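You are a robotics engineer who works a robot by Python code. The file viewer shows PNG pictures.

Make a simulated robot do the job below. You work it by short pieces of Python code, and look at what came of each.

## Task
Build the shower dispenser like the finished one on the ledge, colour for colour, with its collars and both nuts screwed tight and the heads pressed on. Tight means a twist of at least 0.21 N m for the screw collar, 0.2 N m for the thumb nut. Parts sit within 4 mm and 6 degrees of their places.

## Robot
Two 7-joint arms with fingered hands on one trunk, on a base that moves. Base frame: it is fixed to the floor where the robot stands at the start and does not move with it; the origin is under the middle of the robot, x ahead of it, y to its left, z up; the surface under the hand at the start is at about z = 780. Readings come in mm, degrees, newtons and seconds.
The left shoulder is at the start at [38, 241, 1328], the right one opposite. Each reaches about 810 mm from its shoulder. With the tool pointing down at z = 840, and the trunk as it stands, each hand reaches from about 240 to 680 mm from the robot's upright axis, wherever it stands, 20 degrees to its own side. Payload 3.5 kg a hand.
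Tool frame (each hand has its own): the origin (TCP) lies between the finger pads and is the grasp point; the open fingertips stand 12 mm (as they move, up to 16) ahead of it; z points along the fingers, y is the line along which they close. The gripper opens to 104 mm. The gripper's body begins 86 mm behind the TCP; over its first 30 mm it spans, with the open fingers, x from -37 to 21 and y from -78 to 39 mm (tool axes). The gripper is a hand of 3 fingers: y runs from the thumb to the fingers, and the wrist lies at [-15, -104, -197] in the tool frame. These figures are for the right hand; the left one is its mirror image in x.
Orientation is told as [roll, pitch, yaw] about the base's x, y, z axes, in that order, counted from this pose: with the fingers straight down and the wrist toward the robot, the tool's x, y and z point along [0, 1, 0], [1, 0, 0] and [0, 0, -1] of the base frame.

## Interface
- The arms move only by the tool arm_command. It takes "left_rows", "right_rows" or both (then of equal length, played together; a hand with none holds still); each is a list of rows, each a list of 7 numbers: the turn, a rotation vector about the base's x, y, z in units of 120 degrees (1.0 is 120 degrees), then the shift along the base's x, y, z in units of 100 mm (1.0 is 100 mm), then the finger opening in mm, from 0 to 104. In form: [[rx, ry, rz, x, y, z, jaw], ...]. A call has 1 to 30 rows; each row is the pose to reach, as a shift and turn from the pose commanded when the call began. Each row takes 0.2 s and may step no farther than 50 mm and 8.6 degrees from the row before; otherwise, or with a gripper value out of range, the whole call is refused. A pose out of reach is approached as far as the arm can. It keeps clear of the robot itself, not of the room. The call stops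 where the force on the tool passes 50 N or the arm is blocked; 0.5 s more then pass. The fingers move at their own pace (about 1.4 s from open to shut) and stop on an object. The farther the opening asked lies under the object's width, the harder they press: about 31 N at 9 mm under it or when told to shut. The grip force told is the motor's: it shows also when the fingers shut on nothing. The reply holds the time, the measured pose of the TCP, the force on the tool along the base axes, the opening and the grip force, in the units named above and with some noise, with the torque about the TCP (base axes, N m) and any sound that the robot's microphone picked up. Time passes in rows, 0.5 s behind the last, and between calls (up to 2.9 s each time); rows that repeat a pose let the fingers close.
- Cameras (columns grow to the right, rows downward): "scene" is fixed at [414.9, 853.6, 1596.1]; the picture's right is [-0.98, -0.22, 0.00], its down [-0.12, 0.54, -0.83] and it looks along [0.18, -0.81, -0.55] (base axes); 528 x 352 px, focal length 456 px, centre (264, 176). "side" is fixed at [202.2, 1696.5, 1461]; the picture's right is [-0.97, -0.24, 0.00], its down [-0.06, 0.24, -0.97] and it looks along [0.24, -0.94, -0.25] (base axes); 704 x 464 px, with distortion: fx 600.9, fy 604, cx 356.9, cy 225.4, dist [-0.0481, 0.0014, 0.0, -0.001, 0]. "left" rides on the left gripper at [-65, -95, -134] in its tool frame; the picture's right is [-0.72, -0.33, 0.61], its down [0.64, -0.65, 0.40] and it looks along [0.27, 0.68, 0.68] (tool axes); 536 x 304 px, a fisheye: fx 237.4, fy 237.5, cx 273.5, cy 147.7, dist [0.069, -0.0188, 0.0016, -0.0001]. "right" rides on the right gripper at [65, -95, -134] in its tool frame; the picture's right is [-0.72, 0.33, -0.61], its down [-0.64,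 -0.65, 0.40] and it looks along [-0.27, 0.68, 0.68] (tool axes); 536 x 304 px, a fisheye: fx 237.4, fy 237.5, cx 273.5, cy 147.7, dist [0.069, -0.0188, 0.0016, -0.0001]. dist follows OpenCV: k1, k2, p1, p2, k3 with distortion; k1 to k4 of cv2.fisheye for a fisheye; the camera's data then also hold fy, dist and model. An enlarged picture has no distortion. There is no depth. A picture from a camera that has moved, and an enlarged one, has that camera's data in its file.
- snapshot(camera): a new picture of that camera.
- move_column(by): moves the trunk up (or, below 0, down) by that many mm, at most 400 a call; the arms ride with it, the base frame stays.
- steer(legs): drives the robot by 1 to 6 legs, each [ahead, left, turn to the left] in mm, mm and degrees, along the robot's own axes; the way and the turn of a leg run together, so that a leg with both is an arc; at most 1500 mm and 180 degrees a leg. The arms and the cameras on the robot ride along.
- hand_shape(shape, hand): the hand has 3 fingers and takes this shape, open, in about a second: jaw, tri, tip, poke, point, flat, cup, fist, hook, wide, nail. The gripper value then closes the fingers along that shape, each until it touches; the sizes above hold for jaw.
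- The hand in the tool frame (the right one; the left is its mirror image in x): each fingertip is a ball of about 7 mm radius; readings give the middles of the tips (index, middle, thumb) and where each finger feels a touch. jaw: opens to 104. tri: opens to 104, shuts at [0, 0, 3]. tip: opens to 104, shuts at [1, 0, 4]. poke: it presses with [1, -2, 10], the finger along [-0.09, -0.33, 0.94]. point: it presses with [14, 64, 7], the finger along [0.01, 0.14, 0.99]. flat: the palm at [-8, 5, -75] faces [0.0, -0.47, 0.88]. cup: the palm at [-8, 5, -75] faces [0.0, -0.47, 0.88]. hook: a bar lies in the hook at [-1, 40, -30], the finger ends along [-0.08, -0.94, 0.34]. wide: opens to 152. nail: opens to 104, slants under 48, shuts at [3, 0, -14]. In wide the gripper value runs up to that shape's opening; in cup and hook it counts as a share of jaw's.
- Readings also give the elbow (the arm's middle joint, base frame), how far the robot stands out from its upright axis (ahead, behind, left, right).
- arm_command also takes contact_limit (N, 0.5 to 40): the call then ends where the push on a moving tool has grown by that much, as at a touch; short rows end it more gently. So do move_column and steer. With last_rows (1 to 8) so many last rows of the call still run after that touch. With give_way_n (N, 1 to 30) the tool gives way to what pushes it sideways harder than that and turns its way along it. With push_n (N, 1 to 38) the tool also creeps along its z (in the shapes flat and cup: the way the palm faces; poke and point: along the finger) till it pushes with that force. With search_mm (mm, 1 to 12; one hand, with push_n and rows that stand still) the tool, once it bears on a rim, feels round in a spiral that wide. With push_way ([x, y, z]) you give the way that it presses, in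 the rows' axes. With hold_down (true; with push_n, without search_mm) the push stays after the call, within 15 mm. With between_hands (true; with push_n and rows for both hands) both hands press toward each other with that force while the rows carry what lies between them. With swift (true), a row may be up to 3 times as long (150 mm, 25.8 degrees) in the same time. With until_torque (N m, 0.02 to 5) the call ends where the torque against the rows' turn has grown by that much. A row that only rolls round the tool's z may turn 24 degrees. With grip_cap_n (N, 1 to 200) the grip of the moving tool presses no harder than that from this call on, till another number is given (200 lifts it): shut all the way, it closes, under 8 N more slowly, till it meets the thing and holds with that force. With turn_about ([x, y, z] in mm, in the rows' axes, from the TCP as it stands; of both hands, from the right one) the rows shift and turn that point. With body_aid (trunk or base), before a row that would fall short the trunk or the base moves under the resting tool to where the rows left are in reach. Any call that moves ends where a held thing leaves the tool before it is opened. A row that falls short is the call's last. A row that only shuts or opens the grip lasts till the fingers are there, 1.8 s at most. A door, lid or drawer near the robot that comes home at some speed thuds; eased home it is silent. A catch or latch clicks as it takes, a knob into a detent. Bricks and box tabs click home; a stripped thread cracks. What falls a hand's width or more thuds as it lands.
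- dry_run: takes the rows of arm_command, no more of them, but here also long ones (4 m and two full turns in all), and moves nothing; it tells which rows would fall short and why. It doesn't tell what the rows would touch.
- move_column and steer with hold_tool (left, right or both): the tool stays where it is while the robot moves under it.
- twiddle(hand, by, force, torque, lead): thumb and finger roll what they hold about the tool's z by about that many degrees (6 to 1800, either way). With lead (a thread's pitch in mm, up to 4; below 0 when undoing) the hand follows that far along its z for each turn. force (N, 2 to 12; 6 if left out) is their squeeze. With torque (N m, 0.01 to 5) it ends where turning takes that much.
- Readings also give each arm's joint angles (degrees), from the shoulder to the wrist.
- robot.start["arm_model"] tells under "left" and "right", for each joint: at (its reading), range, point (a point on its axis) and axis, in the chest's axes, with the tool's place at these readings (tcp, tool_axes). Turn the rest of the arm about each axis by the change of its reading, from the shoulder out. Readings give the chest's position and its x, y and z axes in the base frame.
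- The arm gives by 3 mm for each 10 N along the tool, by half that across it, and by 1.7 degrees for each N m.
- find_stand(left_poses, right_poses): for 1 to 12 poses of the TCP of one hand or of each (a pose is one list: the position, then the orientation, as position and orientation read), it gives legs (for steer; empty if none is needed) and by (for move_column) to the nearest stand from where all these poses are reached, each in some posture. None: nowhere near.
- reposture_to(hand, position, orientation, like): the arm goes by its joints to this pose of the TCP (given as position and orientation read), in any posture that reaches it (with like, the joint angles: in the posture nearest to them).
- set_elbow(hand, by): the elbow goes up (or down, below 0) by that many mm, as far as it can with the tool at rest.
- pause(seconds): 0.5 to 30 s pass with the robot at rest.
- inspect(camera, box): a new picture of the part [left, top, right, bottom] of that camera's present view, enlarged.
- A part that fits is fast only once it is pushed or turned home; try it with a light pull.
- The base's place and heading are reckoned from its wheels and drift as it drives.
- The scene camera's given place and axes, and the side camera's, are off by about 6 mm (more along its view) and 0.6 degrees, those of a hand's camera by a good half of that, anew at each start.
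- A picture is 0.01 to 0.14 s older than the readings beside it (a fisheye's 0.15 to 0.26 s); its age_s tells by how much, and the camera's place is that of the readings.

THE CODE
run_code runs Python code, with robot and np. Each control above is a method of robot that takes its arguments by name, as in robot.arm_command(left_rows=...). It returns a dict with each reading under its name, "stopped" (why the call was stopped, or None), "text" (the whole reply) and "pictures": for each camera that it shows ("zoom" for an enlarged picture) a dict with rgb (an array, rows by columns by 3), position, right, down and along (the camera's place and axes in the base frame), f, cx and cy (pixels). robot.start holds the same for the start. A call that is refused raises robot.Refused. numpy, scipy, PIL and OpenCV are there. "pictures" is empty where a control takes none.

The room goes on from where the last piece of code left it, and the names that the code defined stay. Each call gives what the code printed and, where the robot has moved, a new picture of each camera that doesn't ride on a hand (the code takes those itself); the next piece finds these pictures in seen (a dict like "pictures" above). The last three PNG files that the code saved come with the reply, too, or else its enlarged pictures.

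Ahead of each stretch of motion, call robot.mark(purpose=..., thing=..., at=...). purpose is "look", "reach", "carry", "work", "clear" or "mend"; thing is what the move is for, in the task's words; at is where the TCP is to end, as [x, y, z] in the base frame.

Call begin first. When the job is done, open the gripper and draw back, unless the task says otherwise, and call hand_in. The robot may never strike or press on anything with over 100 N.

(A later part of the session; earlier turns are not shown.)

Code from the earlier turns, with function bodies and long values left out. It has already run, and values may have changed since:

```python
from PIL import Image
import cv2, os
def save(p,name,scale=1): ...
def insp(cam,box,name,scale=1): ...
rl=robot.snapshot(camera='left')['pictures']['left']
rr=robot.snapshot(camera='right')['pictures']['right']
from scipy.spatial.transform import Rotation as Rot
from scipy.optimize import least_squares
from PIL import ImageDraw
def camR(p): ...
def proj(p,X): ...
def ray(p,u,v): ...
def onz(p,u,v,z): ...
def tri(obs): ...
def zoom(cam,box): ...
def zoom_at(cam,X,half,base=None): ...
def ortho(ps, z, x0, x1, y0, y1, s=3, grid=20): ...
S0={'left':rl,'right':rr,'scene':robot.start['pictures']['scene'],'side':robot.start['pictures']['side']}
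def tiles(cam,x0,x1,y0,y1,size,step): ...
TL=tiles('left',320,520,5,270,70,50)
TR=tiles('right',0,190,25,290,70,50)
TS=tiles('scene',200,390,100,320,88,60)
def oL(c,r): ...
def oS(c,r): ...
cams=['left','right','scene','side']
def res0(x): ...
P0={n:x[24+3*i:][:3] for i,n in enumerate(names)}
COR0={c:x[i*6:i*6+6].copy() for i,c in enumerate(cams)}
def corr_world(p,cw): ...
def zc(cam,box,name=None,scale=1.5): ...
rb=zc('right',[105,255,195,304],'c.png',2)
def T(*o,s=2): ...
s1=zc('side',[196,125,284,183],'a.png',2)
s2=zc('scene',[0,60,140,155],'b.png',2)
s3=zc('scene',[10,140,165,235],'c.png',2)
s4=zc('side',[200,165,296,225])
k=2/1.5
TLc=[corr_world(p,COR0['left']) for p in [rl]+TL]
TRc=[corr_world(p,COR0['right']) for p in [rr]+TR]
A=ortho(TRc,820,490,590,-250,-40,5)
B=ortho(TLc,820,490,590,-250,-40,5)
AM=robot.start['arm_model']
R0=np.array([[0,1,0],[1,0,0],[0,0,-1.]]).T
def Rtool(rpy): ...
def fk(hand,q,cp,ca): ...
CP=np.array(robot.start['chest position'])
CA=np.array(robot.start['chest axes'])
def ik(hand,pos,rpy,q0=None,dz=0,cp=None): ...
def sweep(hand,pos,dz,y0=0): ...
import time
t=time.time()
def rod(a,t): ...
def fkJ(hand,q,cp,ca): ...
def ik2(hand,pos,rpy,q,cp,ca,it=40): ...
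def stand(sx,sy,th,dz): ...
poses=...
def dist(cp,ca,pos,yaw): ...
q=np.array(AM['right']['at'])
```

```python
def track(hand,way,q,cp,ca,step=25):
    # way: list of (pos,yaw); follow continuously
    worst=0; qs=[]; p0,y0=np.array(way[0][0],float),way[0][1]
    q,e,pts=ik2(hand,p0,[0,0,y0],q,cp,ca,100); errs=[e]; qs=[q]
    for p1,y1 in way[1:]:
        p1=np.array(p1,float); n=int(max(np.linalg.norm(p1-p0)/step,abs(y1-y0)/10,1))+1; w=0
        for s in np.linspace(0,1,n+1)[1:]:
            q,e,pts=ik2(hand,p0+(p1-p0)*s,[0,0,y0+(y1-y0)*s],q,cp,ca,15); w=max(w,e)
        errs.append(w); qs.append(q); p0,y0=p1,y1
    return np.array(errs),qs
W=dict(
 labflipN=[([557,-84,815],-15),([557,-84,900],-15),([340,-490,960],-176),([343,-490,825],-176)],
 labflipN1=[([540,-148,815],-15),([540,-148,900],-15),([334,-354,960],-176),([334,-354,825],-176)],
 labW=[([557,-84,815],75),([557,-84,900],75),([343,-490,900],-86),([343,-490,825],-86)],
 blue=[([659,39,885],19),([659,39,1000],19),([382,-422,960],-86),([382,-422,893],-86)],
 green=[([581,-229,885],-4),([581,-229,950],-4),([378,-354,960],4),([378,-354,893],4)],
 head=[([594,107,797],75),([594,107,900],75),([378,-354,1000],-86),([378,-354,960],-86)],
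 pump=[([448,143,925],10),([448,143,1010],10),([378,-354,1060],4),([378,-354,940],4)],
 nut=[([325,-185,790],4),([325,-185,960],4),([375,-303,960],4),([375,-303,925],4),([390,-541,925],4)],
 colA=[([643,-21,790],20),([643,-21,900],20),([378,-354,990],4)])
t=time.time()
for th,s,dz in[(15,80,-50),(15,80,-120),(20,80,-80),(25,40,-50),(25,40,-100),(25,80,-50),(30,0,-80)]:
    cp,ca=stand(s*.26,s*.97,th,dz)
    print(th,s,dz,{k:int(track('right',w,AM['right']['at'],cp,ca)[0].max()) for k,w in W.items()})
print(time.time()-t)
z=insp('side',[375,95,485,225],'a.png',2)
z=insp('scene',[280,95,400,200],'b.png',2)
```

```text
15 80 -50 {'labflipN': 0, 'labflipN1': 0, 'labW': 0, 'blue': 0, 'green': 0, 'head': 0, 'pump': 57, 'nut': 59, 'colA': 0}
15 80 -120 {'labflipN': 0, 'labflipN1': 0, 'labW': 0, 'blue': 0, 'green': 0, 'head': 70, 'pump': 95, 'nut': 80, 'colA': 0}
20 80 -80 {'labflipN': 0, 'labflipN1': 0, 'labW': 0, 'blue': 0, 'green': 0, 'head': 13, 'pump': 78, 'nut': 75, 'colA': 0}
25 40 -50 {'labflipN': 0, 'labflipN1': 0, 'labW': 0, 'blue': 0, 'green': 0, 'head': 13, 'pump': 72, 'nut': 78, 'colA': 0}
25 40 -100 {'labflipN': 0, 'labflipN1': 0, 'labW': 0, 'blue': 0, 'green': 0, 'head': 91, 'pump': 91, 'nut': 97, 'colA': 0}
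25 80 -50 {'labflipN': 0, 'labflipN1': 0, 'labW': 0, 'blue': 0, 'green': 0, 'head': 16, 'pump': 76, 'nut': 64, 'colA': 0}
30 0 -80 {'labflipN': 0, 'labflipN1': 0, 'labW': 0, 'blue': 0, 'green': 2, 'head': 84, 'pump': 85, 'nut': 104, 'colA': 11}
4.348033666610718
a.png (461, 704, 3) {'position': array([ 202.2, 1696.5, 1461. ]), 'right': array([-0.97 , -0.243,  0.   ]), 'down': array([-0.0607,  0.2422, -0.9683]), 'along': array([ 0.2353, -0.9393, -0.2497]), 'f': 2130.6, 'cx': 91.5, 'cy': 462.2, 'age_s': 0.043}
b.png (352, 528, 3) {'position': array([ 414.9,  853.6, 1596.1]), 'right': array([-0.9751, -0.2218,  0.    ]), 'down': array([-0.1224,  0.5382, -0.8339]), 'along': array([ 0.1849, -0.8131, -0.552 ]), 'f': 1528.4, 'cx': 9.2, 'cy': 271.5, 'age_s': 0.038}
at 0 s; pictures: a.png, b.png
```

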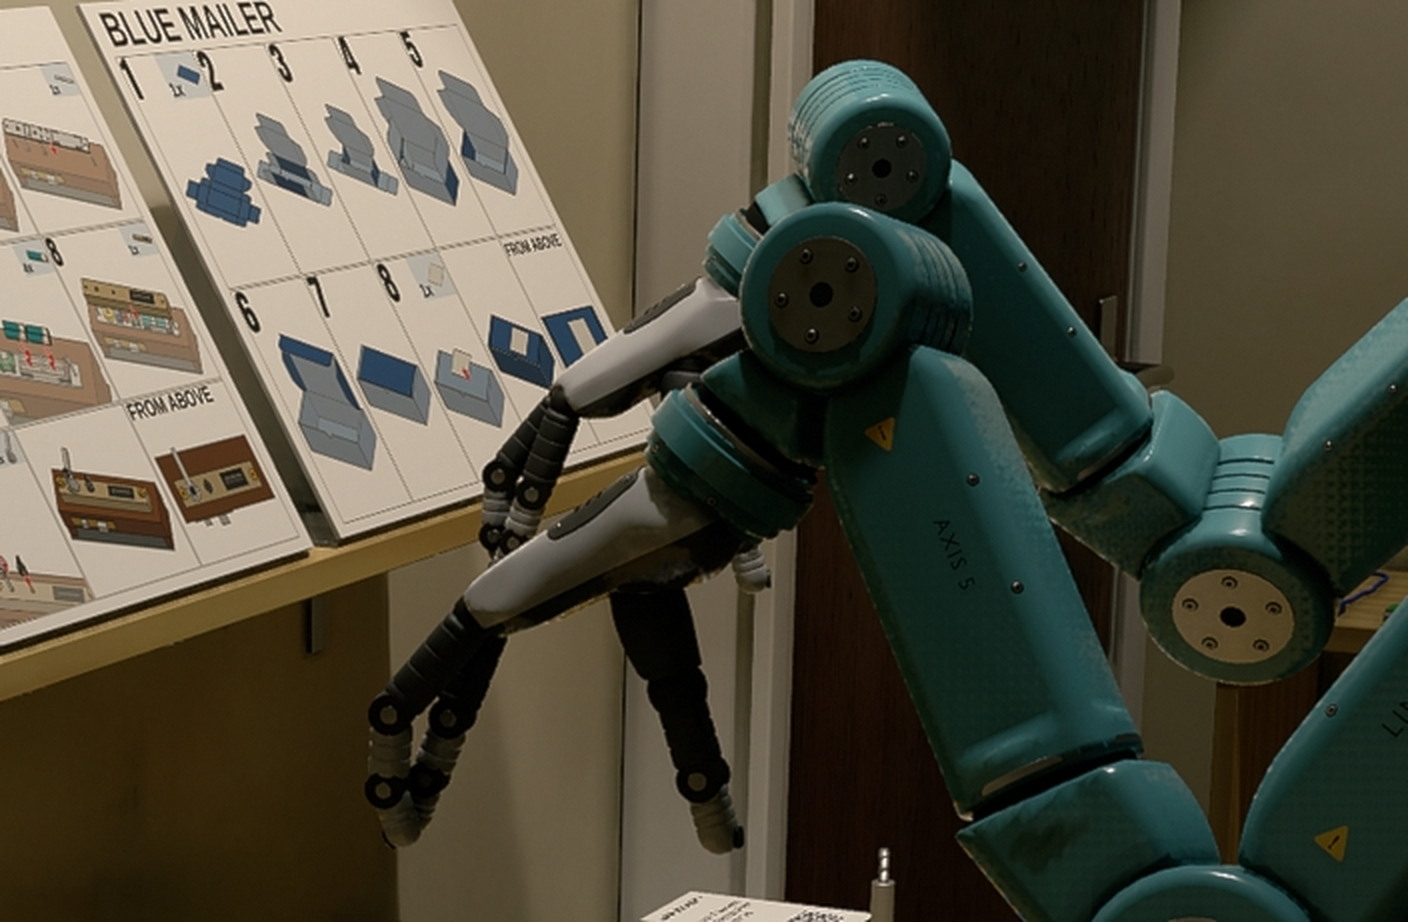

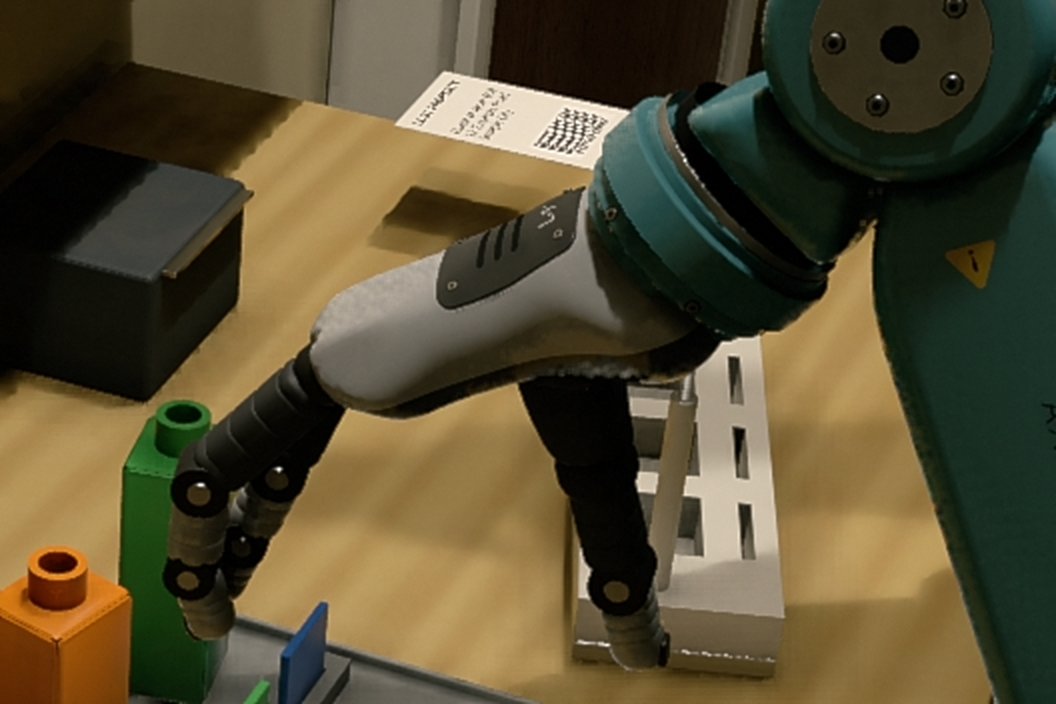

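```python
def okyaws(pos,cp,ca,yaws=range(-105,106,15)):
    out=[]
    for sg in (1,-1):
        q=np.array(AM['right']['at'],float)
        for y in sorted([y for y in yaws if y*sg>=0],key=abs):
            q,e,_=ik2('right',np.array(pos,float),[0,0,y],q,cp,ca,40)
            if e<1: out.append(y)
    return ''.join('#' if y in out else '.' for y in yaws)
free=dict(pumpUp=[421,40,1010],pump1=[448,143,925],nut2=[325,-185,790],nutLup=[375,-303,960],top1up=[378,-354,1060],top1=[378,-354,925],nutR=[390,-541,925],plate=[510,-9,795],plateUp=[382,-422,950])
W2={k:W[k] for k in('labflipN','labflipN1','labW','blue','green','head','colA')}
for th,s,dz in[(15,80,-50),(15,80,0),(10,120,-50),(10,120,0),(5,150,-50),(5,150,0),(15,130,0),(15,130,-40)]:
    cp,ca=stand(s*.26,s*.97,th,dz)
    print(th,s,dz,{k:int(track('right',w,AM['right']['at'],cp,ca)[0].max()) for k,w in W2.items()})
    print('    ',' '.join(k+':'+okyaws(v,cp,ca) for k,v in free.items()))
```

```text
15 80 -50 {'labflipN': 0, 'labflipN1': 0, 'labW': 0, 'blue': 0, 'green': 0, 'head': 0, 'colA': 0}
     pumpUp:...############ pump1:.....########## nut2:############### nutLup:###....######## top1up:......######### top1:############### nutR:############... plate:############### plateUp:###############
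15 80 0 {'labflipN': 0, 'labflipN1': 0, 'labW': 0, 'blue': 0, 'green': 0, 'head': 216, 'colA': 0}
     pumpUp:....########### pump1:....########### nut2:############### nutLup:############### top1up:.##..########## top1:############### nutR:############... plate:############### plateUp:###############
10 120 -50 {'labflipN': 0, 'labflipN1': 0, 'labW': 0, 'blue': 0, 'green': 0, 'head': 0, 'colA': 0}
     pumpUp:...############ pump1:....########### nut2:############### nutLup:############### top1up:..############# top1:############### nutR:###########.... plate:############### plateUp:###############
10 120 0 {'labflipN': 0, 'labflipN1': 0, 'labW': 0, 'blue': 0, 'green': 0, 'head': 209, 'colA': 0}
     pumpUp:....########### pump1:...############ nut2:############### nutLup:############### top1up:############### top1:############### nutR:##########..... plate:############### plateUp:###############
5 150 -50 {'labflipN': 0, 'labflipN1': 0, 'labW': 0, 'blue': 0, 'green': 0, 'head': 0, 'colA': 0}
     pumpUp:...############ pump1:....########### nut2:############### nutLup:############### top1up:.############## top1:############### nutR:##########..... plate:############### plateUp:###############
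5 150 0 {'labflipN': 12, 'labflipN1': 0, 'labW': 0, 'blue': 0, 'green': 0, 'head': 199, 'colA': 0}
     pumpUp:....########### pump1:...############ nut2:############### nutLup:############### top1up:############### top1:############### nutR:#########...... plate:############### plateUp:###############
15 130 0 {'labflipN': 0, 'labflipN1': 0, 'labW': 0, 'blue': 0, 'green': 0, 'head': 0, 'colA': 0}
     pumpUp:....########### pump1:...############ nut2:############### nutLup:############### top1up:############### top1:############### nutR:##########..... plate:############### plateUp:###############
15 130 -40 {'labflipN': 0, 'labflipN1': 0, 'labW': 0, 'blue': 0, 'green': 0, 'head': 0, 'colA': 0}
     pumpUp:....###...##### pump1:....########### nut2:############### nutLup:############### top1up:..############# top1:############### nutR:##########..... plate:############### plateUp:###############
at 0 s; pictures: none, as the robot has not moved
```

```python
def show(r,keys=('time','stopped','right_position','right_orientation','right_force','right_moment','right_finger_gap','right_gripper_force','right_fingertips','right_joint angles','right_elbow')):
    print(r['text'] if keys is None else {k:(np.round(r[k],2).tolist() if isinstance(r.get(k),(list,np.ndarray)) else r.get(k)) for k in keys})
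robot.mark(purpose='reach',thing='shower dispenser parts on the tray',at=[577,-35,1086])
r=robot.steer(legs=[[43,113,15]])
print(r['stopped'])
r=robot.move_column(by=-35)
print(r['text']); LAST=r
```

```text
None
time: 3.0
left_position: [423.8, 373.5, 1063.7]
left_orientation: [0.0, 0.0, 14.9]
left_force: [0.7, 0.0, -0.1]
left_moment: [-0.01, 0.02, 0.03]
left_finger_gap: 103.7
left_gripper_force: 0.2
left_shape: jaw
left_fingertips: [[-5.8, 58.4, 2.9], [10.2, 58.5, 4.0], [0.6, -59.1, 2.1]]
left_joint angles: [28.4, -4.1, -14.8, 126.5, -7.8, -115.2, 10.3]
left_elbow: [159.3, 369.2, 1032.5]
right_position: [574.5, -37.1, 1087.3]
right_orientation: [0.0, -0.1, 15.0]
right_force: [0.4, 0.5, -0.4]
right_moment: [0.0, 0.01, 0.0]
right_finger_gap: 103.5
right_gripper_force: 0.0
right_shape: jaw
right_fingertips: [[5.5, 58.6, 3.3], [-11.2, 60.0, 4.1], [0.2, -58.6, 2.0]]
right_joint angles: [36.2, 32.2, -9.4, 118.2, 31.8, -104.5, 22.6]
right_elbow: [329.8, -213.8, 1088.5]
trunk travel left (down, up): [-388.0, 366.0]
robot x, y, heading: [28.7, 117.6, 14.9]
stands out: [566.0, 240.0, 297.0, 469.0]
chest position: [50.1, 123.5, 1294.6]
chest axes: [[0.9639, 0.2575, -0.0675], [-0.2581, 0.9661, 0.0], [0.0652, 0.0175, 0.9977]]
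at 3 s; pictures: scene, side
```

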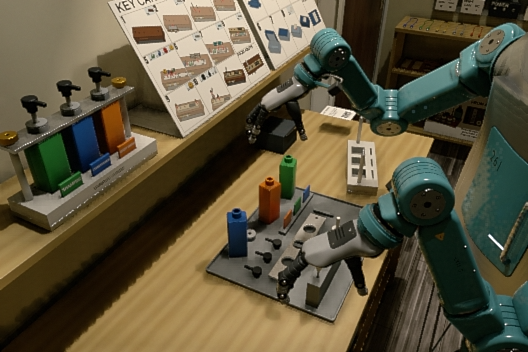

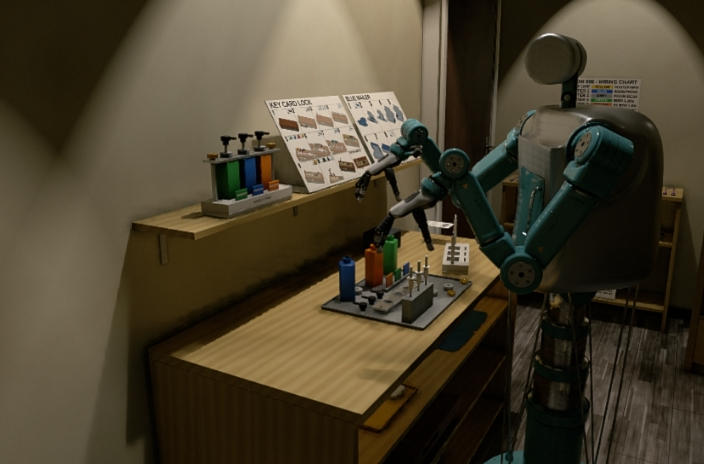

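```python
from scipy import ndimage as ndi
def circ(r,n=72):
    t=np.arange(n)*2*np.pi/n; N=np.stack([np.cos(t),np.sin(t)],1); return N*r,N
def rect(a,b,ang=0,c=(0,0),m=1.0,step=1.5):
    P=[];N=[]
    for s in(1,-1):
        for y in np.linspace(-b/2+m,b/2-m,max(3,int(b/step))): P.append([s*a/2,y]);N.append([s,0])
        for x in np.linspace(-a/2+m,a/2-m,max(3,int(a/step))): P.append([x,s*b/2]);N.append([0,s])
    R=rod([0,0,1],np.radians(ang))[:2,:2]
    return (np.array(P)+c)@R.T,np.array(N,float)@R.T
def cat(*s): return np.vstack([a[0] for a in s]),np.vstack([a[1] for a in s])
def patch(p,X,half,s=8):
    n=int(2*half*s); g=(np.arange(n)-(n-1)/2)/s
    Yg,Xg=np.meshgrid(X[1]-g,X[0]-g); P=np.stack([Xg,Yg,np.full_like(Xg,X[2])],-1)
    ps=p if isinstance(p,list) else [p]; out=np.zeros((n,n,3),np.float32); M=np.zeros((n,n),bool)
    for q in ps:
        uv=proj(q,P).astype(np.float32)-PIXOFF; H,W=q['rgb'].shape[:2]
        m=(uv[...,0]>=0)&(uv[...,0]<W-1)&(uv[...,1]>=0)&(uv[...,1]<H-1)
        im=cv2.remap(np.asarray(q['rgb']).astype(np.float32),uv[...,0],uv[...,1],cv2.INTER_CUBIC,borderMode=cv2.BORDER_REPLICATE)
        if not M.any(): out=im
        else: out[m]=im[m]
        M|=m
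    return out,M
PIXOFF=0.5
def fitshape(p,X,shape,search=4,s=8,w=0.7,rot=False,grow=True):
    P,N=shape; X=np.array(X,float); half=np.abs(P).max()+search+3
    im,M=patch(p,X,half,s); n=im.shape[0]; c0=(n-1)/2
    L=np.sqrt(np.clip(im,0,255)+8)
    gr=np.stack([ndi.gaussian_filter(L[...,k],1.5,order=(1,0)) for k in range(3)],-1); gc=np.stack([ndi.gaussian_filter(L[...,k],1.5,order=(0,1)) for k in range(3)],-1)
    M=ndi.binary_erosion(M,iterations=5); gr*=M[...,None]; gc*=M[...,None]
    k=int(search*s); sc=np.zeros((2*k+1,2*k+1))
    for (x,y),(nx,ny) in zip(P,N):
        r0=int(round(c0-x*s)); q0=int(round(c0-y*s))
        sc+=np.sqrt(np.linalg.norm(gr[r0-k:r0+k+1,q0-k:q0+k+1]*nx+gc[r0-k:r0+k+1,q0-k:q0+k+1]*ny,axis=-1))
    i,j=np.unravel_index(np.argmax(ndi.gaussian_filter(sc,1)),sc.shape); d=np.array([-(i-k)/s,-(j-k)/s,0,0])
    T=np.stack([-P[:,1],P[:,0]],1); ts=np.arange(-w,w+.01,.05)
    for it in range(3):
        Q=P+d[:2]+T*d[2]+N*d[3]; S=Q[:,None]+N[:,None]*ts[None,:,None]; rc=[c0-S[...,0]*s,c0-S[...,1]*s]
        g=np.sqrt(sum((ndi.map_coordinates(gr[...,k],rc,order=1)*N[:,:1]+ndi.map_coordinates(gc[...,k],rc,order=1)*N[:,1:])**2 for k in range(3)))
        b=g.argmax(1); a=g.max(1); ok=(b>0)&(b<len(ts)-1)&(a>0.15*np.percentile(a,75))
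        gw=np.clip(g-.6*a[:,None],0,None); off=(gw*ts).sum(1)/(gw.sum(1)+1e-9)
        A=np.c_[N,(T*N).sum(1)*rot,np.ones(len(P))*grow]
        if ok.sum()<6: break
        e=least_squares(lambda x:np.r_[(A@x-off)[ok],1e-3*x],np.zeros(4),loss='cauchy',f_scale=.12); d=d+e.x
    E=Q+N*off[:,None]; inl=ok&(np.abs(A@e.x-off)<.25) if ok.sum()>=6 else ok
    vis=np.clip(im,0,255).astype(np.uint8).copy()
    for q,o in zip(P+d[:2]+T*d[2]+N*d[3],inl): cv2.circle(vis,(int(round(c0-q[1]*s)),int(round(c0-q[0]*s))),1,(0,255,0) if o else (255,0,0),-1)
    return dict(X=X+[d[0],d[1],0],ang=np.degrees(d[2]),grow=d[3],inl=inl.mean(),vis=vis)
def sheet(ims,name,size=260,cols=4,labels=None):
    rows=(len(ims)+cols-1)//cols; S=Image.new('RGB',(cols*size,rows*size)); d=ImageDraw.Draw(S)
    for i,im in enumerate(ims):
        S.paste(Image.fromarray(im).resize((size,size),Image.LANCZOS),((i%cols)*size,(i//cols)*size))
        if labels: d.text(((i%cols)*size+3,(i//cols)*size+3),labels[i],fill=(255,255,0))
    S.save(name)
def zoomX(cam,base,X,rad):
    # enlarged picture covering a ball of radius rad about X; None if out of view
    X=np.asarray(X,float); uv=proj(base,X); H,W=base['rgb'].shape[:2]
    if not(2<uv[0]<W-2 and 2<uv[1]<H-2): return None
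    pts=proj(base,X+rad*np.array([[1,0,0],[-1,0,0],[0,1,0],[0,-1,0],[.7,.7,0],[-.7,.7,0],[.7,-.7,0],[-.7,-.7,0]]))
    h=max(np.abs(pts-uv).max(),9)
    try: return zoom(cam,[max(0,uv[0]-h),max(0,uv[1]-h),min(W,uv[0]+h),min(H,uv[1]+h)])
    except Exception as e: print(e); return None
r=robot.snapshot(camera='right'); print(r.keys()); 
V1={'right':r['pictures']['right'],'left':robot.snapshot(camera='left')['pictures']['left']}
Image.fromarray(np.vstack([V1['left']['rgb'],V1['right']['rgb']]).astype(np.uint8)).resize((1072,1216),Image.LANCZOS).save('a.png')
def mount(p,pos,rpy):
    R=Rtool(rpy); return (np.asarray(p['position'])-pos)@R, camR(p)@R
print(mount(V1['right'],LAST['right_position'],LAST['right_orientation']))
print(mount(rr,robot.start['right_position'],robot.start['right_orientation']))
print(mount(V1['left'],LAST['left_position'],LAST['left_orientation']))
print(mount(rl,robot.start['left_position'],robot.start['left_orientation']))
print(V1['right']['position'],robot.snapshot(camera='right')['pictures']['right']['position'])
```

```text
dict_keys(['stopped', 'text', 'taken', 'pictures'])
(array([  63.17593259,  -94.13250048, -132.86449449]), array([[-0.7187657 ,  0.32591071, -0.61413211],
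       [-0.64105751, -0.65284468,  0.40376119],
       [-0.26947209,  0.68381371,  0.67809451]]))
(array([  65.23339606,  -95.74580784, -132.73309429]), array([[-0.71852906,  0.32668331, -0.6140711 ],
       [-0.64213785, -0.65067432,  0.40503626],
       [-0.26730614,  0.68545092,  0.67740469]]))
(array([ -66.09662363,  -93.43733913, -132.4       ]), array([[-0.71909601, -0.32544593,  0.6139    ],
       [ 0.64097786, -0.65190311,  0.4052    ],
       [ 0.26830611,  0.68492   ,  0.6773    ]]))
(array([ -64.6,  -94.3, -133.9]), array([[-0.7195, -0.3251,  0.6137],
       [ 0.6404, -0.6526,  0.405 ],
       [ 0.2688,  0.6844,  0.6778]]))
[ 4.67e+02 -5.00e-01  1.22e+03] [ 4.67e+02 -5.00e-01  1.22e+03]
at 3 s; pictures: a.png
```

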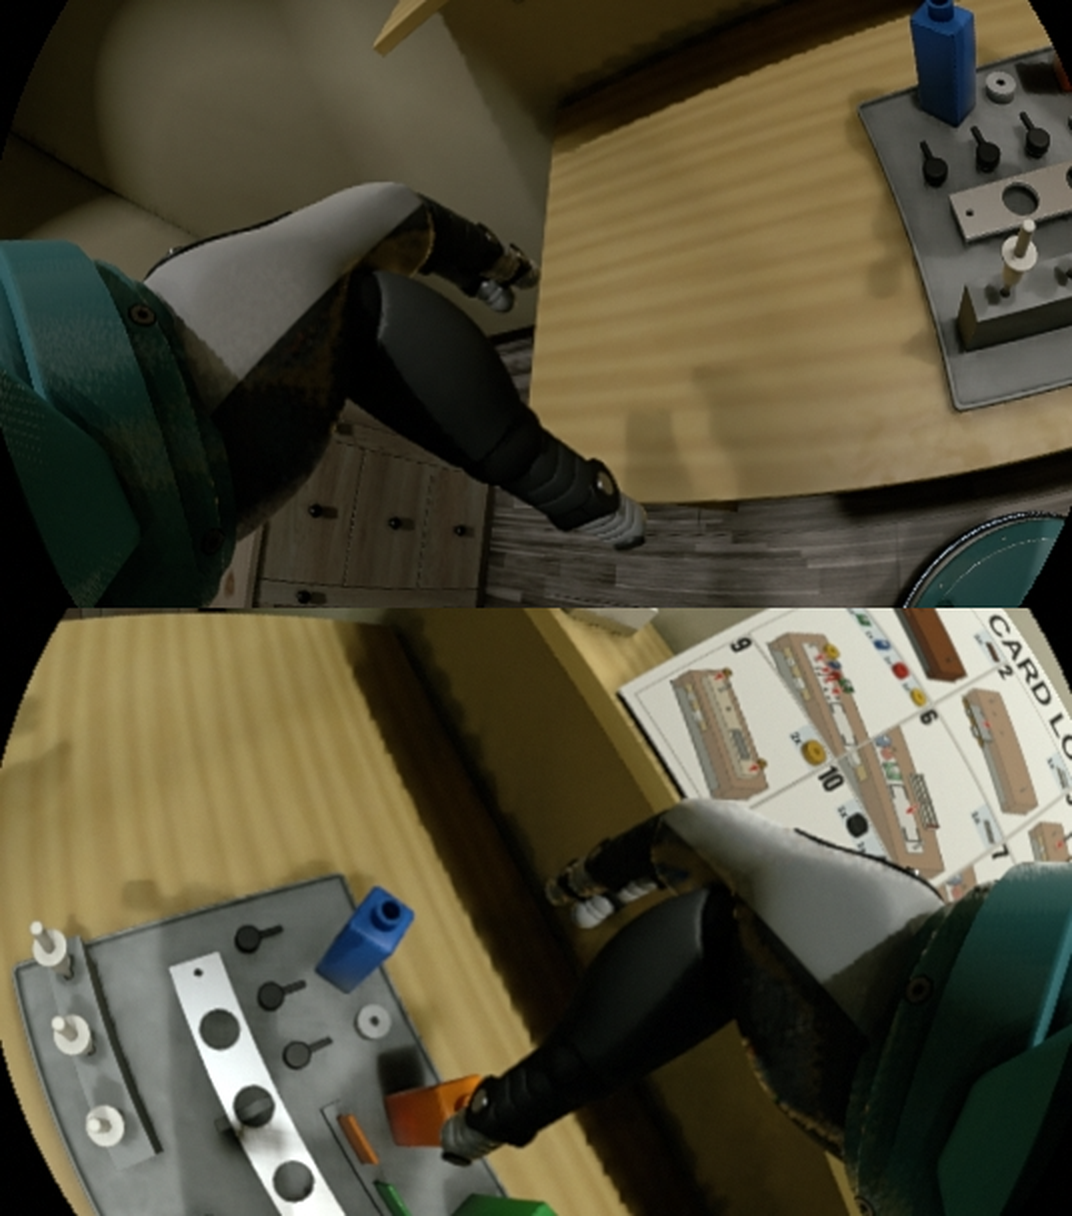

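```python
np.set_printoptions(suppress=True,precision=2,linewidth=160)
SH={'PL':circ(3.7,36),'PR':circ(3.7,36),'H1':circ(17.3),'H2':circ(17.3),'H3':circ(17.3),
    'cA':cat(circ(4.7,36),circ(16)),'cB':cat(circ(4.7,36),circ(16)),'cC':cat(circ(4.7,36),circ(16)),
    'oN':cat(circ(8,48),circ(12)),'gN':cat(circ(8,48),circ(12)),'bN':cat(circ(8,48),circ(12)),
    'f1':circ(12),'f2':circ(12),'f3':circ(12)}
PT={k:P0[k].copy() for k in P0}; PT['bN']=np.array([659,39,916.])
for i in '123': PT['f'+i]=np.r_[P0['p'+i][:2],905.]
def best_tile(ts,X):
    bs=None
    for t in ts:
        uv=proj(t,X); H,W=t['rgb'].shape[:2]; m=min(uv[0],W-uv[0],uv[1],H-uv[1])
        if m>0 and(bs is None or m>bs[0]): bs=(m,t)
    return None if bs is None else bs[1]
OBS=[]  # (feature, cam, epoch, raw camera dict, uv, sigma)
def addobs(n,cam,ep,raw,cor,X,sig=.15):
    uv=proj(cor,X); OBS.append(dict(n=n,cam=cam,ep=ep,pos=np.array(raw['position'],float),R=camR(raw),d=ray(raw,*uv),sig=sig))
ims=[];lb=[];cand=[]
for cam,ts in(('left',TL),('right',TR)):
    tc=[corr_world(t,COR0[cam]) for t in ts]
    for n in SH:
        t=best_tile(tc,PT[n])
        if t is None: continue
        i=[k for k in range(len(tc)) if tc[k] is t][0]
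        f=fitshape(tc[:i]+tc[i+1:]+[t],PT[n],SH[n],search=3)
        cand.append((n,cam,0,ts[i],t,f['X'],f['inl'])); ims.append(f['vis']); lb.append('%s %s %.2f g%.2f'%(cam,n,f['inl'],f['grow'])); print(lb[-1],f['X']-PT[n])
sheet(ims,'a.png',200,6,lb)
```

```text
left PL 0.97 g0.33 [-0.56  0.16  0.  ]
left PR 0.97 g0.23 [-0.36 -0.07  0.  ]
left H1 0.97 g0.08 [-0.47  0.04  0.  ]
left H2 0.99 g0.09 [-0.33  0.08  0.  ]
left H3 0.97 g0.09 [-0.21  0.09  0.  ]
left cA 1.00 g-0.09 [-0.53  0.05  0.  ]
left cB 0.94 g-0.13 [-0.27 -0.    0.  ]
left cC 0.90 g-0.13 [-0.35 -0.02  0.  ]
left oN 0.95 g-0.23 [-0.04  0.13  0.  ]
left gN 0.97 g-0.18 [-0.54 -0.68  0.  ]
left bN 0.85 g-0.16 [0.16 0.78 0.  ]
left f1 0.85 g-0.52 [0.35 0.86 0.  ]
left f2 0.92 g-0.59 [ 0.63 -0.17  0.  ]
left f3 0.89 g-0.59 [ 0.35 -0.55  0.  ]
right PL 0.94 g-0.36 [-0.22 -0.74  0.  ]
right PR 1.00 g0.32 [-0.21 -0.34  0.  ]
right H1 0.93 g0.03 [-0.44 -0.59  0.  ]
right H2 0.97 g0.06 [-0.21 -0.3   0.  ]
right H3 1.00 g0.12 [-0.14 -0.46  0.  ]
right cA 1.00 g-0.09 [-0.33 -0.35  0.  ]
right cB 0.95 g-0.14 [-0.09 -0.38  0.  ]
right cC 1.00 g-0.13 [-0.17 -0.54  0.  ]
right oN 0.76 g-0.15 [ 0.47 -0.07  0.  ]
right gN 0.96 g-0.17 [-0.24 -0.05  0.  ]
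right bN 0.77 g-0.33 [-0.13  0.49  0.  ]
at 3 s; pictures: a.png
```

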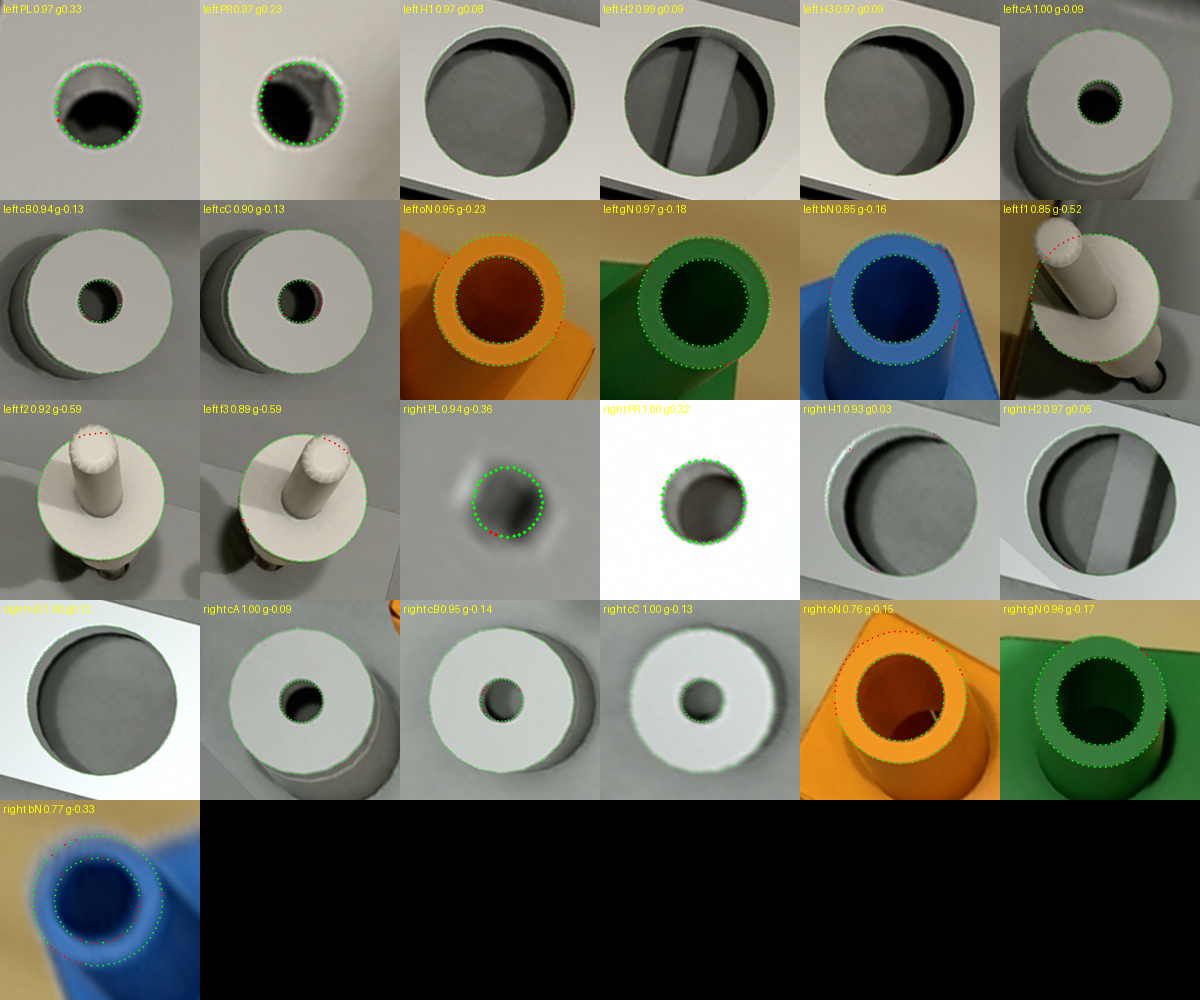

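```python
for n,cam,ep,raw,cor,X,inl in cand:
    if (n,cam)!=('PL','right'): addobs(n,cam,ep,raw,cor,X,.15 if inl>.8 else .3)
for i in '123': SH['f'+i]=circ(11.4)
SH['PL']=SH['PR']=circ(4,36); SH['n1']=SH['n2']=circ(12.8)
# calibration: hand cameras in their own axes, fixed ones too; drift maps epoch 0 (true) frame into the present reckoned frame
CAL={c:np.zeros(6) for c in cams}; DRIFT=np.zeros(3)
for c in cams:
    R=camR(S0[c]); CAL[c]=np.r_[R@COR0[c][:3],R@COR0[c][3:]]
def fixpose(cam,ep,pos,R,cal,dr):
    # returns corrected position and the rotation to apply to raw world directions
    Q=Rot.from_rotvec(np.radians(cal[3:])@R).as_matrix(); p=pos+cal[:3]@R
    if ep==0 or cam in('scene','side'):
        D=rod([0,0,1],np.radians(dr[2])); c=np.array([450,-150,0.]); p=D@(p-c)+c+[dr[0],dr[1],0]; Q=D@Q
    return p,Q
def cor(p,cam,ep=1):
    q=dict(p); q['position'],Q=fixpose(cam,ep,np.array(p['position'],float),camR(p),CAL[cam],DRIFT)
    for k in('right','down','along'): q[k]=Q@np.asarray(p[k])
    return q
BA_ANG=3.7
def bpt(c,u,v,z,ang=None):
    a=np.radians(BA_ANG if ang is None else ang); return np.array([c[0]+u*np.cos(a)-v*np.sin(a),c[1]+u*np.sin(a)+v*np.cos(a),z])
BC=np.array([382.5,-422.0])
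for i,v in zip('123',(68,0,-68)):
    PT['K'+i]=bpt(BC,0,v,811.3); SH['K'+i]=rect(44.2,50.2,BA_ANG)
    PT['S'+i]=bpt(BC,-42,v,811.3); SH['S'+i]=rect(6,47,BA_ANG,m=.7)
def measure(cam,names,search=3,shift=None,name=None,add=True,ep=1,minin=.6,cols=6):
    base=robot.snapshot(camera=cam)['pictures'][cam]; bc=cor(base,cam,ep); out={}; ims=[]; lb=[]
    for n in names:
        X=PT[n]+(0 if shift is None else shift); z=zoomX(cam,bc,X,np.abs(SH[n][0]).max()+search+4)
        if z is None: continue
        zc_=cor(z,cam,ep); f=fitshape(zc_,X,SH[n],search=search,rot=n[0] in 'KSLB'); f['raw']=z; f['cor']=zc_; f['cam']=cam; out[n]=f
        ims.append(f['vis']); lb.append('%s %s %.2f g%.2f a%.1f'%(cam,n,f['inl'],f['grow'],f['ang'])); print(lb[-1],f['X']-PT[n])
    if name and ims: sheet(ims,name,200,cols,lb)
    return out
def accept(m,names=None,sig=.15,ep=1):
    for n in (names or m): f=m[n]; addobs(n,f['cam'],ep,f['raw'],f['cor'],f['X'],sig)
tray=['PL','PR','H1','H2','H3','cA','cB','cC','oN','gN','bN','f1','f2','f3','n1','n2']; basef=['K1','K2','K3','S1','S2','S3']
mR=measure('right',tray,search=7,name='a.png')
mS=measure('scene',tray+basef,search=4,name='b.png')
mD=measure('side',tray+basef,search=4,name='c.png')
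```

```text
right PL 0.92 g0.10 a0.0 [ 0.03 -0.89  0.  ]
right H1 0.96 g0.13 a0.0 [ 0.21 -1.17  0.  ]
right H2 0.88 g0.10 a0.0 [ 0.51 -1.21  0.  ]
right H3 0.96 g0.15 a-0.0 [ 0.67 -1.26  0.  ]
right cA 0.90 g-0.09 a0.0 [ 0.47 -0.95  0.  ]
right oN 0.20 g-0.30 a0.0 [ 3.81 -2.11  0.  ]
right bN 0.77 g-0.13 a0.0 [0.77 0.08 0.  ]
right f1 0.92 g0.03 a0.0 [-0.06  0.04  0.  ]
right f2 0.85 g0.02 a0.0 [ 0.29 -1.    0.  ]
right f3 1.00 g0.04 a0.0 [ 0.23 -1.56  0.  ]
scene PL 0.39 g-0.22 a0.0 [-1.84  3.97  0.  ]
scene PR 0.89 g-0.01 a0.0 [-0.65  0.69  0.  ]
scene H1 0.62 g-0.02 a0.0 [-0.6  0.1  0. ]
scene H2 0.56 g-0.13 a0.0 [-0.43  0.15  0.  ]
scene H3 0.90 g-0.03 a0.0 [-0.43  0.76  0.  ]
scene cA 0.74 g-0.01 a-0.0 [-0.61 -0.01  0.  ]
scene cB 0.26 g-0.11 a0.0 [ 2.74 -3.75  0.  ]
scene cC 0.26 g-0.05 a0.0 [-2.16 -2.    0.  ]
scene oN 0.96 g-0.25 a0.0 [-0.49  0.02  0.  ]
scene gN 0.96 g-0.24 a0.0 [-1.5  -0.16  0.  ]
scene bN 0.96 g-0.24 a-0.0 [-0.62 -0.34  0.  ]
scene f1 0.56 g0.07 a0.0 [-3.22  3.71  0.  ]
scene f2 0.49 g0.11 a0.0 [-0.2   0.85  0.  ]
scene f3 0.32 g0.05 a0.0 [-0.43 -3.1   0.  ]
scene n1 0.21 g0.15 a-0.0 [ 3.38 -0.29  0.  ]
scene n2 0.24 g0.04 a0.0 [-2.97 -2.52  0.  ]
scene K1 0.83 g-0.17 a-0.2 [-0.56  1.75  0.  ]
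scene K2 0.74 g-0.14 a-0.3 [-0.76  2.03  0.  ]
scene K3 0.69 g-0.18 a-0.3 [-0.94  2.4   0.  ]
scene S1 0.94 g0.04 a-0.1 [-0.47  2.01  0.  ]
scene S2 0.93 g0.05 a-0.1 [-0.72  2.52  0.  ]
scene S3 0.96 g0.04 a-0.1 [-0.97  3.    0.  ]
side PL 0.75 g-0.19 a0.0 [-0.34  0.27  0.  ]
side PR 0.75 g-0.30 a0.0 [-0.64  1.11  0.  ]
side H1 0.75 g0.06 a0.0 [-0.27  0.11  0.  ]
side H2 0.74 g-0.17 a0.0 [-0.16  0.92  0.  ]
side H3 0.50 g-0.63 a0.0 [0.34 1.61 0.  ]
side cA 0.53 g-0.00 a0.0 [-0.36  1.04  0.  ]
side cB 0.37 g0.43 a0.0 [0.2  0.51 0.  ]
side cC 0.82 g-0.02 a0.0 [-0.4   0.45  0.  ]
side oN 0.53 g-0.06 a0.0 [0.17 0.24 0.  ]
side gN 0.66 g-0.21 a0.0 [-0.77 -0.6   0.  ]
side bN 0.90 g-0.12 a0.0 [ 0.39 -0.95  0.  ]
side f1 0.44 g0.29 a0.0 [ 0.  -1.9  0. ]
side f2 0.44 g0.03 a0.0 [ 0.31 -2.05  0.  ]
side f3 0.39 g-0.10 a0.0 [ 0.09 -1.51  0.  ]
side n1 0.67 g0.46 a-0.0 [-0.31  0.04  0.  ]
side n2 0.56 g-0.04 a0.0 [-0.64 -0.19  0.  ]
side K1 0.66 g-0.11 a-0.2 [-0.3   0.69  0.  ]
side K2 0.68 g-0.07 a-0.3 [-0.5   0.88  0.  ]
side K3 0.69 g-0.07 a-0.2 [-0.75  1.3   0.  ]
side S1 0.93 g-0.01 a-0.2 [-0.37  1.62  0.  ]
side S2 0.94 g0.03 a-0.2 [-0.62  2.35  0.  ]
side S3 0.94 g0.03 a-0.2 [-0.85  2.85  0.  ]
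at 3 s; pictures: a.png, b.png, c.png
```

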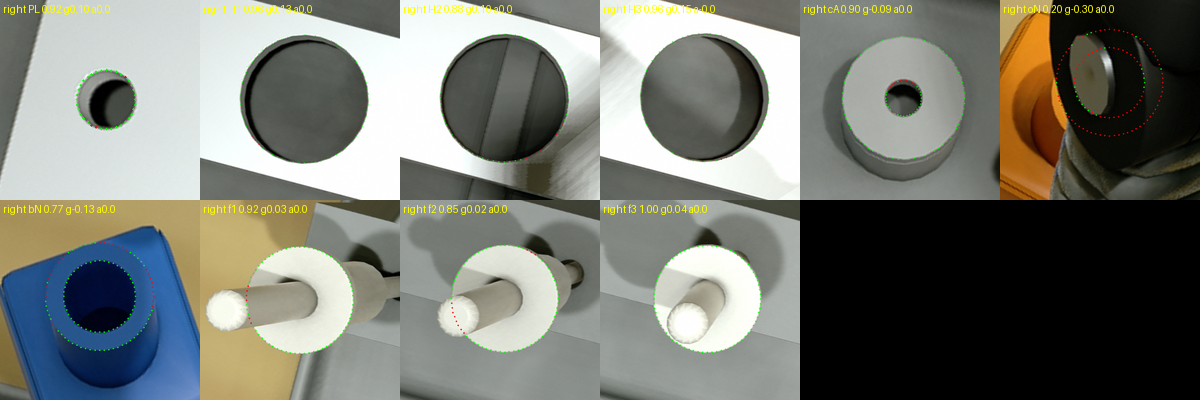

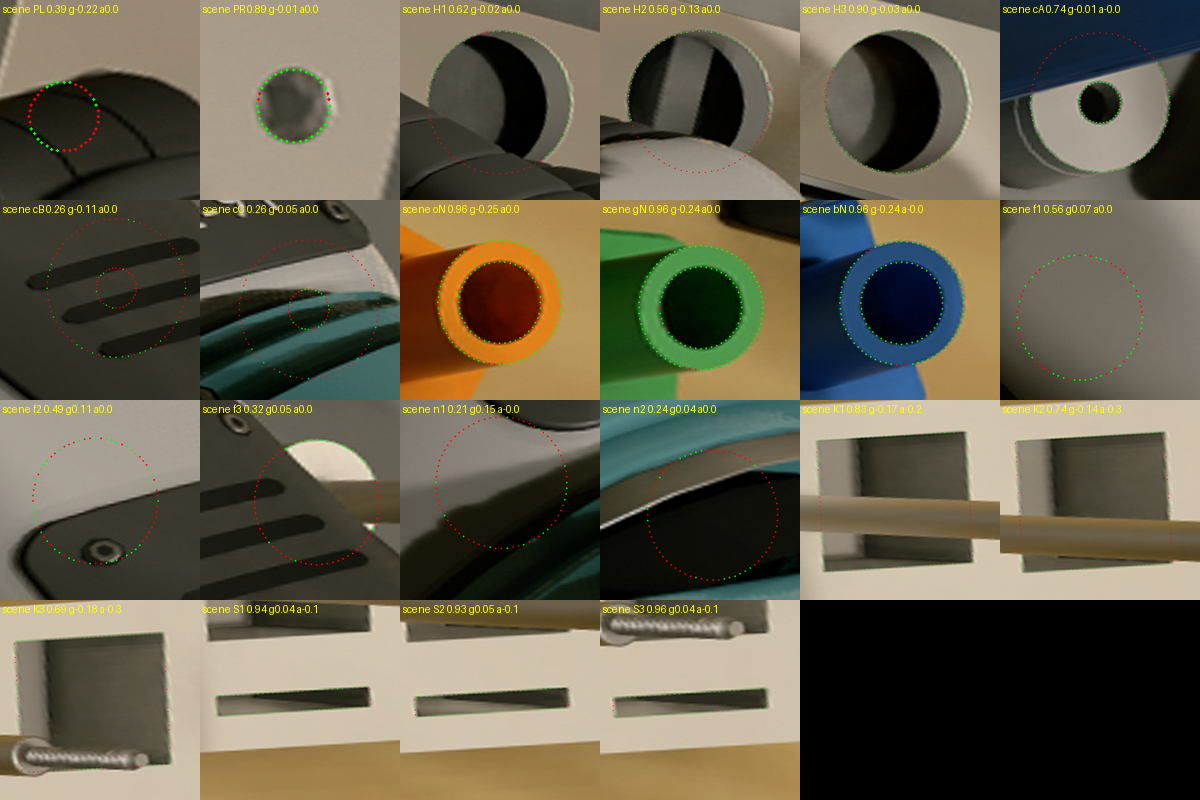

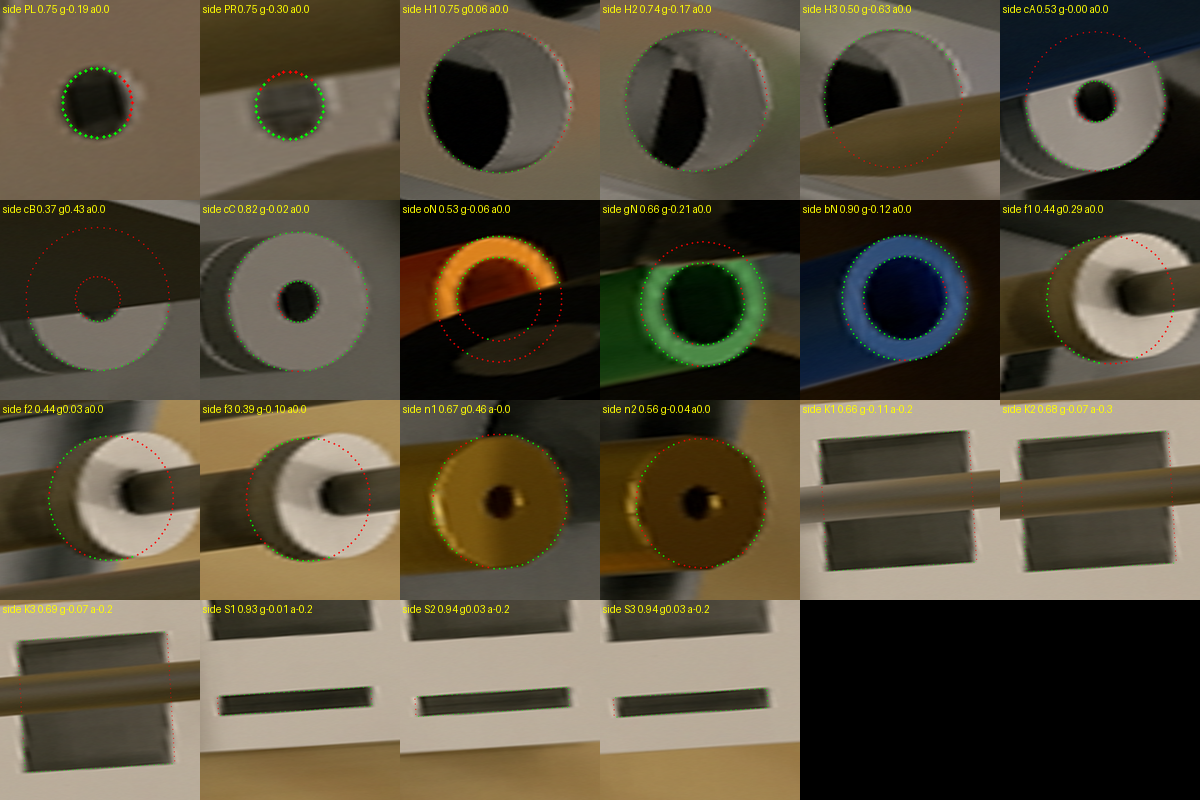

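```python
accept(mR,['PL','H1','H2','H3','cA','bN','f1','f2','f3'])
accept(mS,['PR','H1','H2','H3','cA','oN','gN','bN']+basef,.25)
accept(mD,['PL','H1','H2','cC','bN']+basef,.3)
# old scene tiles and old right view of pocket 1
tc=[cor(t,'scene') for t in TS]
for n in['PL','cC','f1','f2','f3']:
    X=PT[n]+([0,0,2] if n[0]=='f' else 0); t=best_tile(tc,X); i=[k for k in range(len(tc)) if tc[k] is t][0]; f=fitshape(t,X,SH[n],3); print(n,f['inl'],f['X']-PT[n]); addobs(n,'scene',0,TS[i],t,f['X'],.3)
def uncor(p,cw):
    q=dict(p); R=Rot.from_rotvec(-np.radians(cw[3:])); q['position']=np.asarray(p['position'])-cw[:3]
    for k in('right','down','along'): q[k]=R.apply(p[k])
    return q
f=fitshape(rb,PT['K1'],SH['K1'],3,rot=True); print(f['inl'],f['X']-PT['K1'],f['ang'],f['grow']); addobs('K1','right',0,uncor(rb,COR0['right']),rb,f['X'],.15)
for n,cam,uv in[('n1','left',(643.5,825)),('n1','right',(644,836)),('n2','right',(927,909))]:
    ts=TL if cam=='left' else TR; tc=[corr_world(t,COR0[cam]) for t in ts]; t=best_tile(tc,PT[n]); i=[k for k in range(len(tc)) if tc[k] is t][0]
    f=fitshape(t,PT[n],SH[n],3); print(n,f['inl'],f['X']-PT[n],f['grow']); addobs(n,cam,0,ts[i],t,f['X'],.3)
accept(mD,['n1','n2'],.5)
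BASE=np.array([382.,-420.,3.5,811.5,-42.,68.,119.,909.5])  # cx,cy,ang,ztop,slot u,pitch,post v,post top
def basepts(b):
    o={}
    for i,s in zip('123',(1,0,-1)):
        o['K'+i]=bpt(b[:2],0,s*b[5],b[3],b[2]); o['S'+i]=bpt(b[:2],b[4],s*b[5],b[3],b[2])
    o['T1']=bpt(b[:2],0,b[6],b[7],b[2]); o['T2']=bpt(b[:2],0,-b[6],b[7],b[2]); return o
def solve(verbose=True):
    global DRIFT,BASE
    bn=set(basepts(BASE)); fn=sorted({o['n'] for o in OBS}-bn)
    keys=sorted({(o['cam'],)+tuple(np.round(o['pos'],2)) for o in OBS if o['cam'] in('left','right')})
    grp={}
    for o in OBS: grp.setdefault((o['cam'],o['ep'])+tuple(np.round(o['pos'],2)),[]).append(o)
    x0=np.concatenate([CAL[c] for c in cams]+[DRIFT,BASE]+[PT[n] for n in fn]+[np.zeros(6*len(keys))]); nf=35+3*len(fn)
    def f(x,full=False):
        pts=basepts(x[27:35]); pts.update({n:x[35+3*i:38+3*i] for i,n in enumerate(fn)}); r=[]; info=[]
        for k,os_ in grp.items():
            c=k[0]; cal=x[6*cams.index(c):][:6]
            if c in('left','right'): cal=cal+x[nf+6*keys.index((c,)+k[2:]):][:6]
            p,Q=fixpose(c,k[1],os_[0]['pos'],os_[0]['R'],cal,x[24:27])
            e=np.cross(np.array([pts[o['n']] for o in os_])-p,np.array([o['d'] for o in os_])@Q.T)
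            r.append((e/np.array([o['sig'] for o in os_])[:,None]).ravel()); info+=[(o['n'],c,round(float(np.linalg.norm(v)),2)) for o,v in zip(os_,e)]
        if full: return info
        for i in range(4): r+=[x[i*6:i*6+3]/(2.2 if i<2 else 5),x[i*6+3:i*6+6]/(.25 if i<2 else .45)]
        r+=[x[24:26]/3,x[26:27]/.4,(x[31:35]-[-42,68,119,x[30]+98])/[2,.15,.3,1]]
        r.append((x[35:nf]-x0[35:nf])/20); r.append((x[nf:].reshape(-1,6)/[.2,.2,.2,.025,.025,.025]).ravel())
        return np.concatenate(r)
    s=least_squares(f,x0,loss='soft_l1',f_scale=2.,x_scale='jac',max_nfev=40); x=s.x
    for i,c in enumerate(cams): CAL[c]=x[6*i:6*i+6].copy()
    DRIFT=x[24:27].copy(); BASE=x[27:35].copy(); PT.update({n:x[35+3*i:38+3*i].copy() for i,n in enumerate(fn)}); PT.update(basepts(BASE))
    for i in '123': SH['K'+i]=rect(44,50,BASE[2]); SH['S'+i]=rect(6,47,BASE[2],m=.7)
    sd=np.sqrt(np.diag(np.linalg.inv(s.jac.T@s.jac)))
    if verbose:
        print('right',CAL['right'],'+-',sd[6:12]); print('drift',DRIFT,'base',BASE,'+-',sd[27:35])
        inf=f(x,True); print('rms',np.sqrt(np.mean([i[2]**2 for i in inf])).round(2),sorted(inf,key=lambda a:-a[2])[:6]); print('view dev',np.abs(x[nf:].reshape(-1,6)).max(0))
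    return fn
t=time.time(); fn=solve(); print(time.time()-t); print({n:PT[n] for n in fn})
```

```text
PL 1.0 [-0.67 -0.02  0.  ]
cC 0.7592592592592593 [-0.45  0.79  0.  ]
f1 0.8333333333333334 [-0.67 -0.35  2.  ]
f2 0.8611111111111112 [-0.4  -0.79  2.  ]
f3 0.8333333333333334 [-0.41 -0.66  2.  ]
0.9274193548387096 [-0.19  0.06  0.  ] -0.18933000257774388 -0.0036212128578527836
n1 0.875 [-0.46  0.02  0.  ] -0.17875861857402145
n1 0.9166666666666666 [-0.36 -0.56  0.  ] -0.11308853401553987
n2 0.9305555555555556 [-0.29 -0.53  0.  ] -0.06339026864538842
right [ 0.88 -1.77 -0.68  0.13 -0.02  0.21] +- [1.55 1.7  1.55 0.12 0.13 0.1 ]
drift [ 0.58 -1.26  0.09] base [ 382.77 -422.04    3.64  812.28  -42.     67.97  119.    910.28] +- [2.23 2.21 0.15 2.16 0.18 0.14 0.3  2.38]
rms 0.08 [('bN', 'right', 0.25), ('n2', 'side', 0.23), ('S3', 'side', 0.2), ('S2', 'side', 0.18), ('H2', 'side', 0.17), ('oN', 'right', 0.15)]
view dev [0.01 0.01 0.01 0.   0.   0.  ]
1.6399309635162354
{'H1': array([527.02,  56.21, 797.28]), 'H2': array([509.8 ,  -9.53, 797.33]), 'H3': array([492.52, -75.32, 797.29]), 'PL': array([539.93, 105.56, 797.27]), 'PR': array([ 479.57, -124.68,  797.37]), 'bN': array([658.82,  39.34, 916.35]), 'cA': array([642.79, -21.38, 797.36]), 'cB': array([411.44, -62.49, 797.43]), 'cC': array([ 369.2 , -121.16,  797.2 ]), 'f1': array([447.92, 143.02, 907.46]), 'f2': array([434.22,  90.79, 907.47]), 'f3': array([420.68,  38.49, 907.32]), 'gN': array([ 580.81, -230.15,  916.46]), 'n1': array([354.48, -69.19, 796.13]), 'n2': array([ 324.55, -186.22,  796.5 ]), 'oN': array([ 609.61, -110.1 ,  916.32])}
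at 3 s; pictures: none, as the robot has not moved
```

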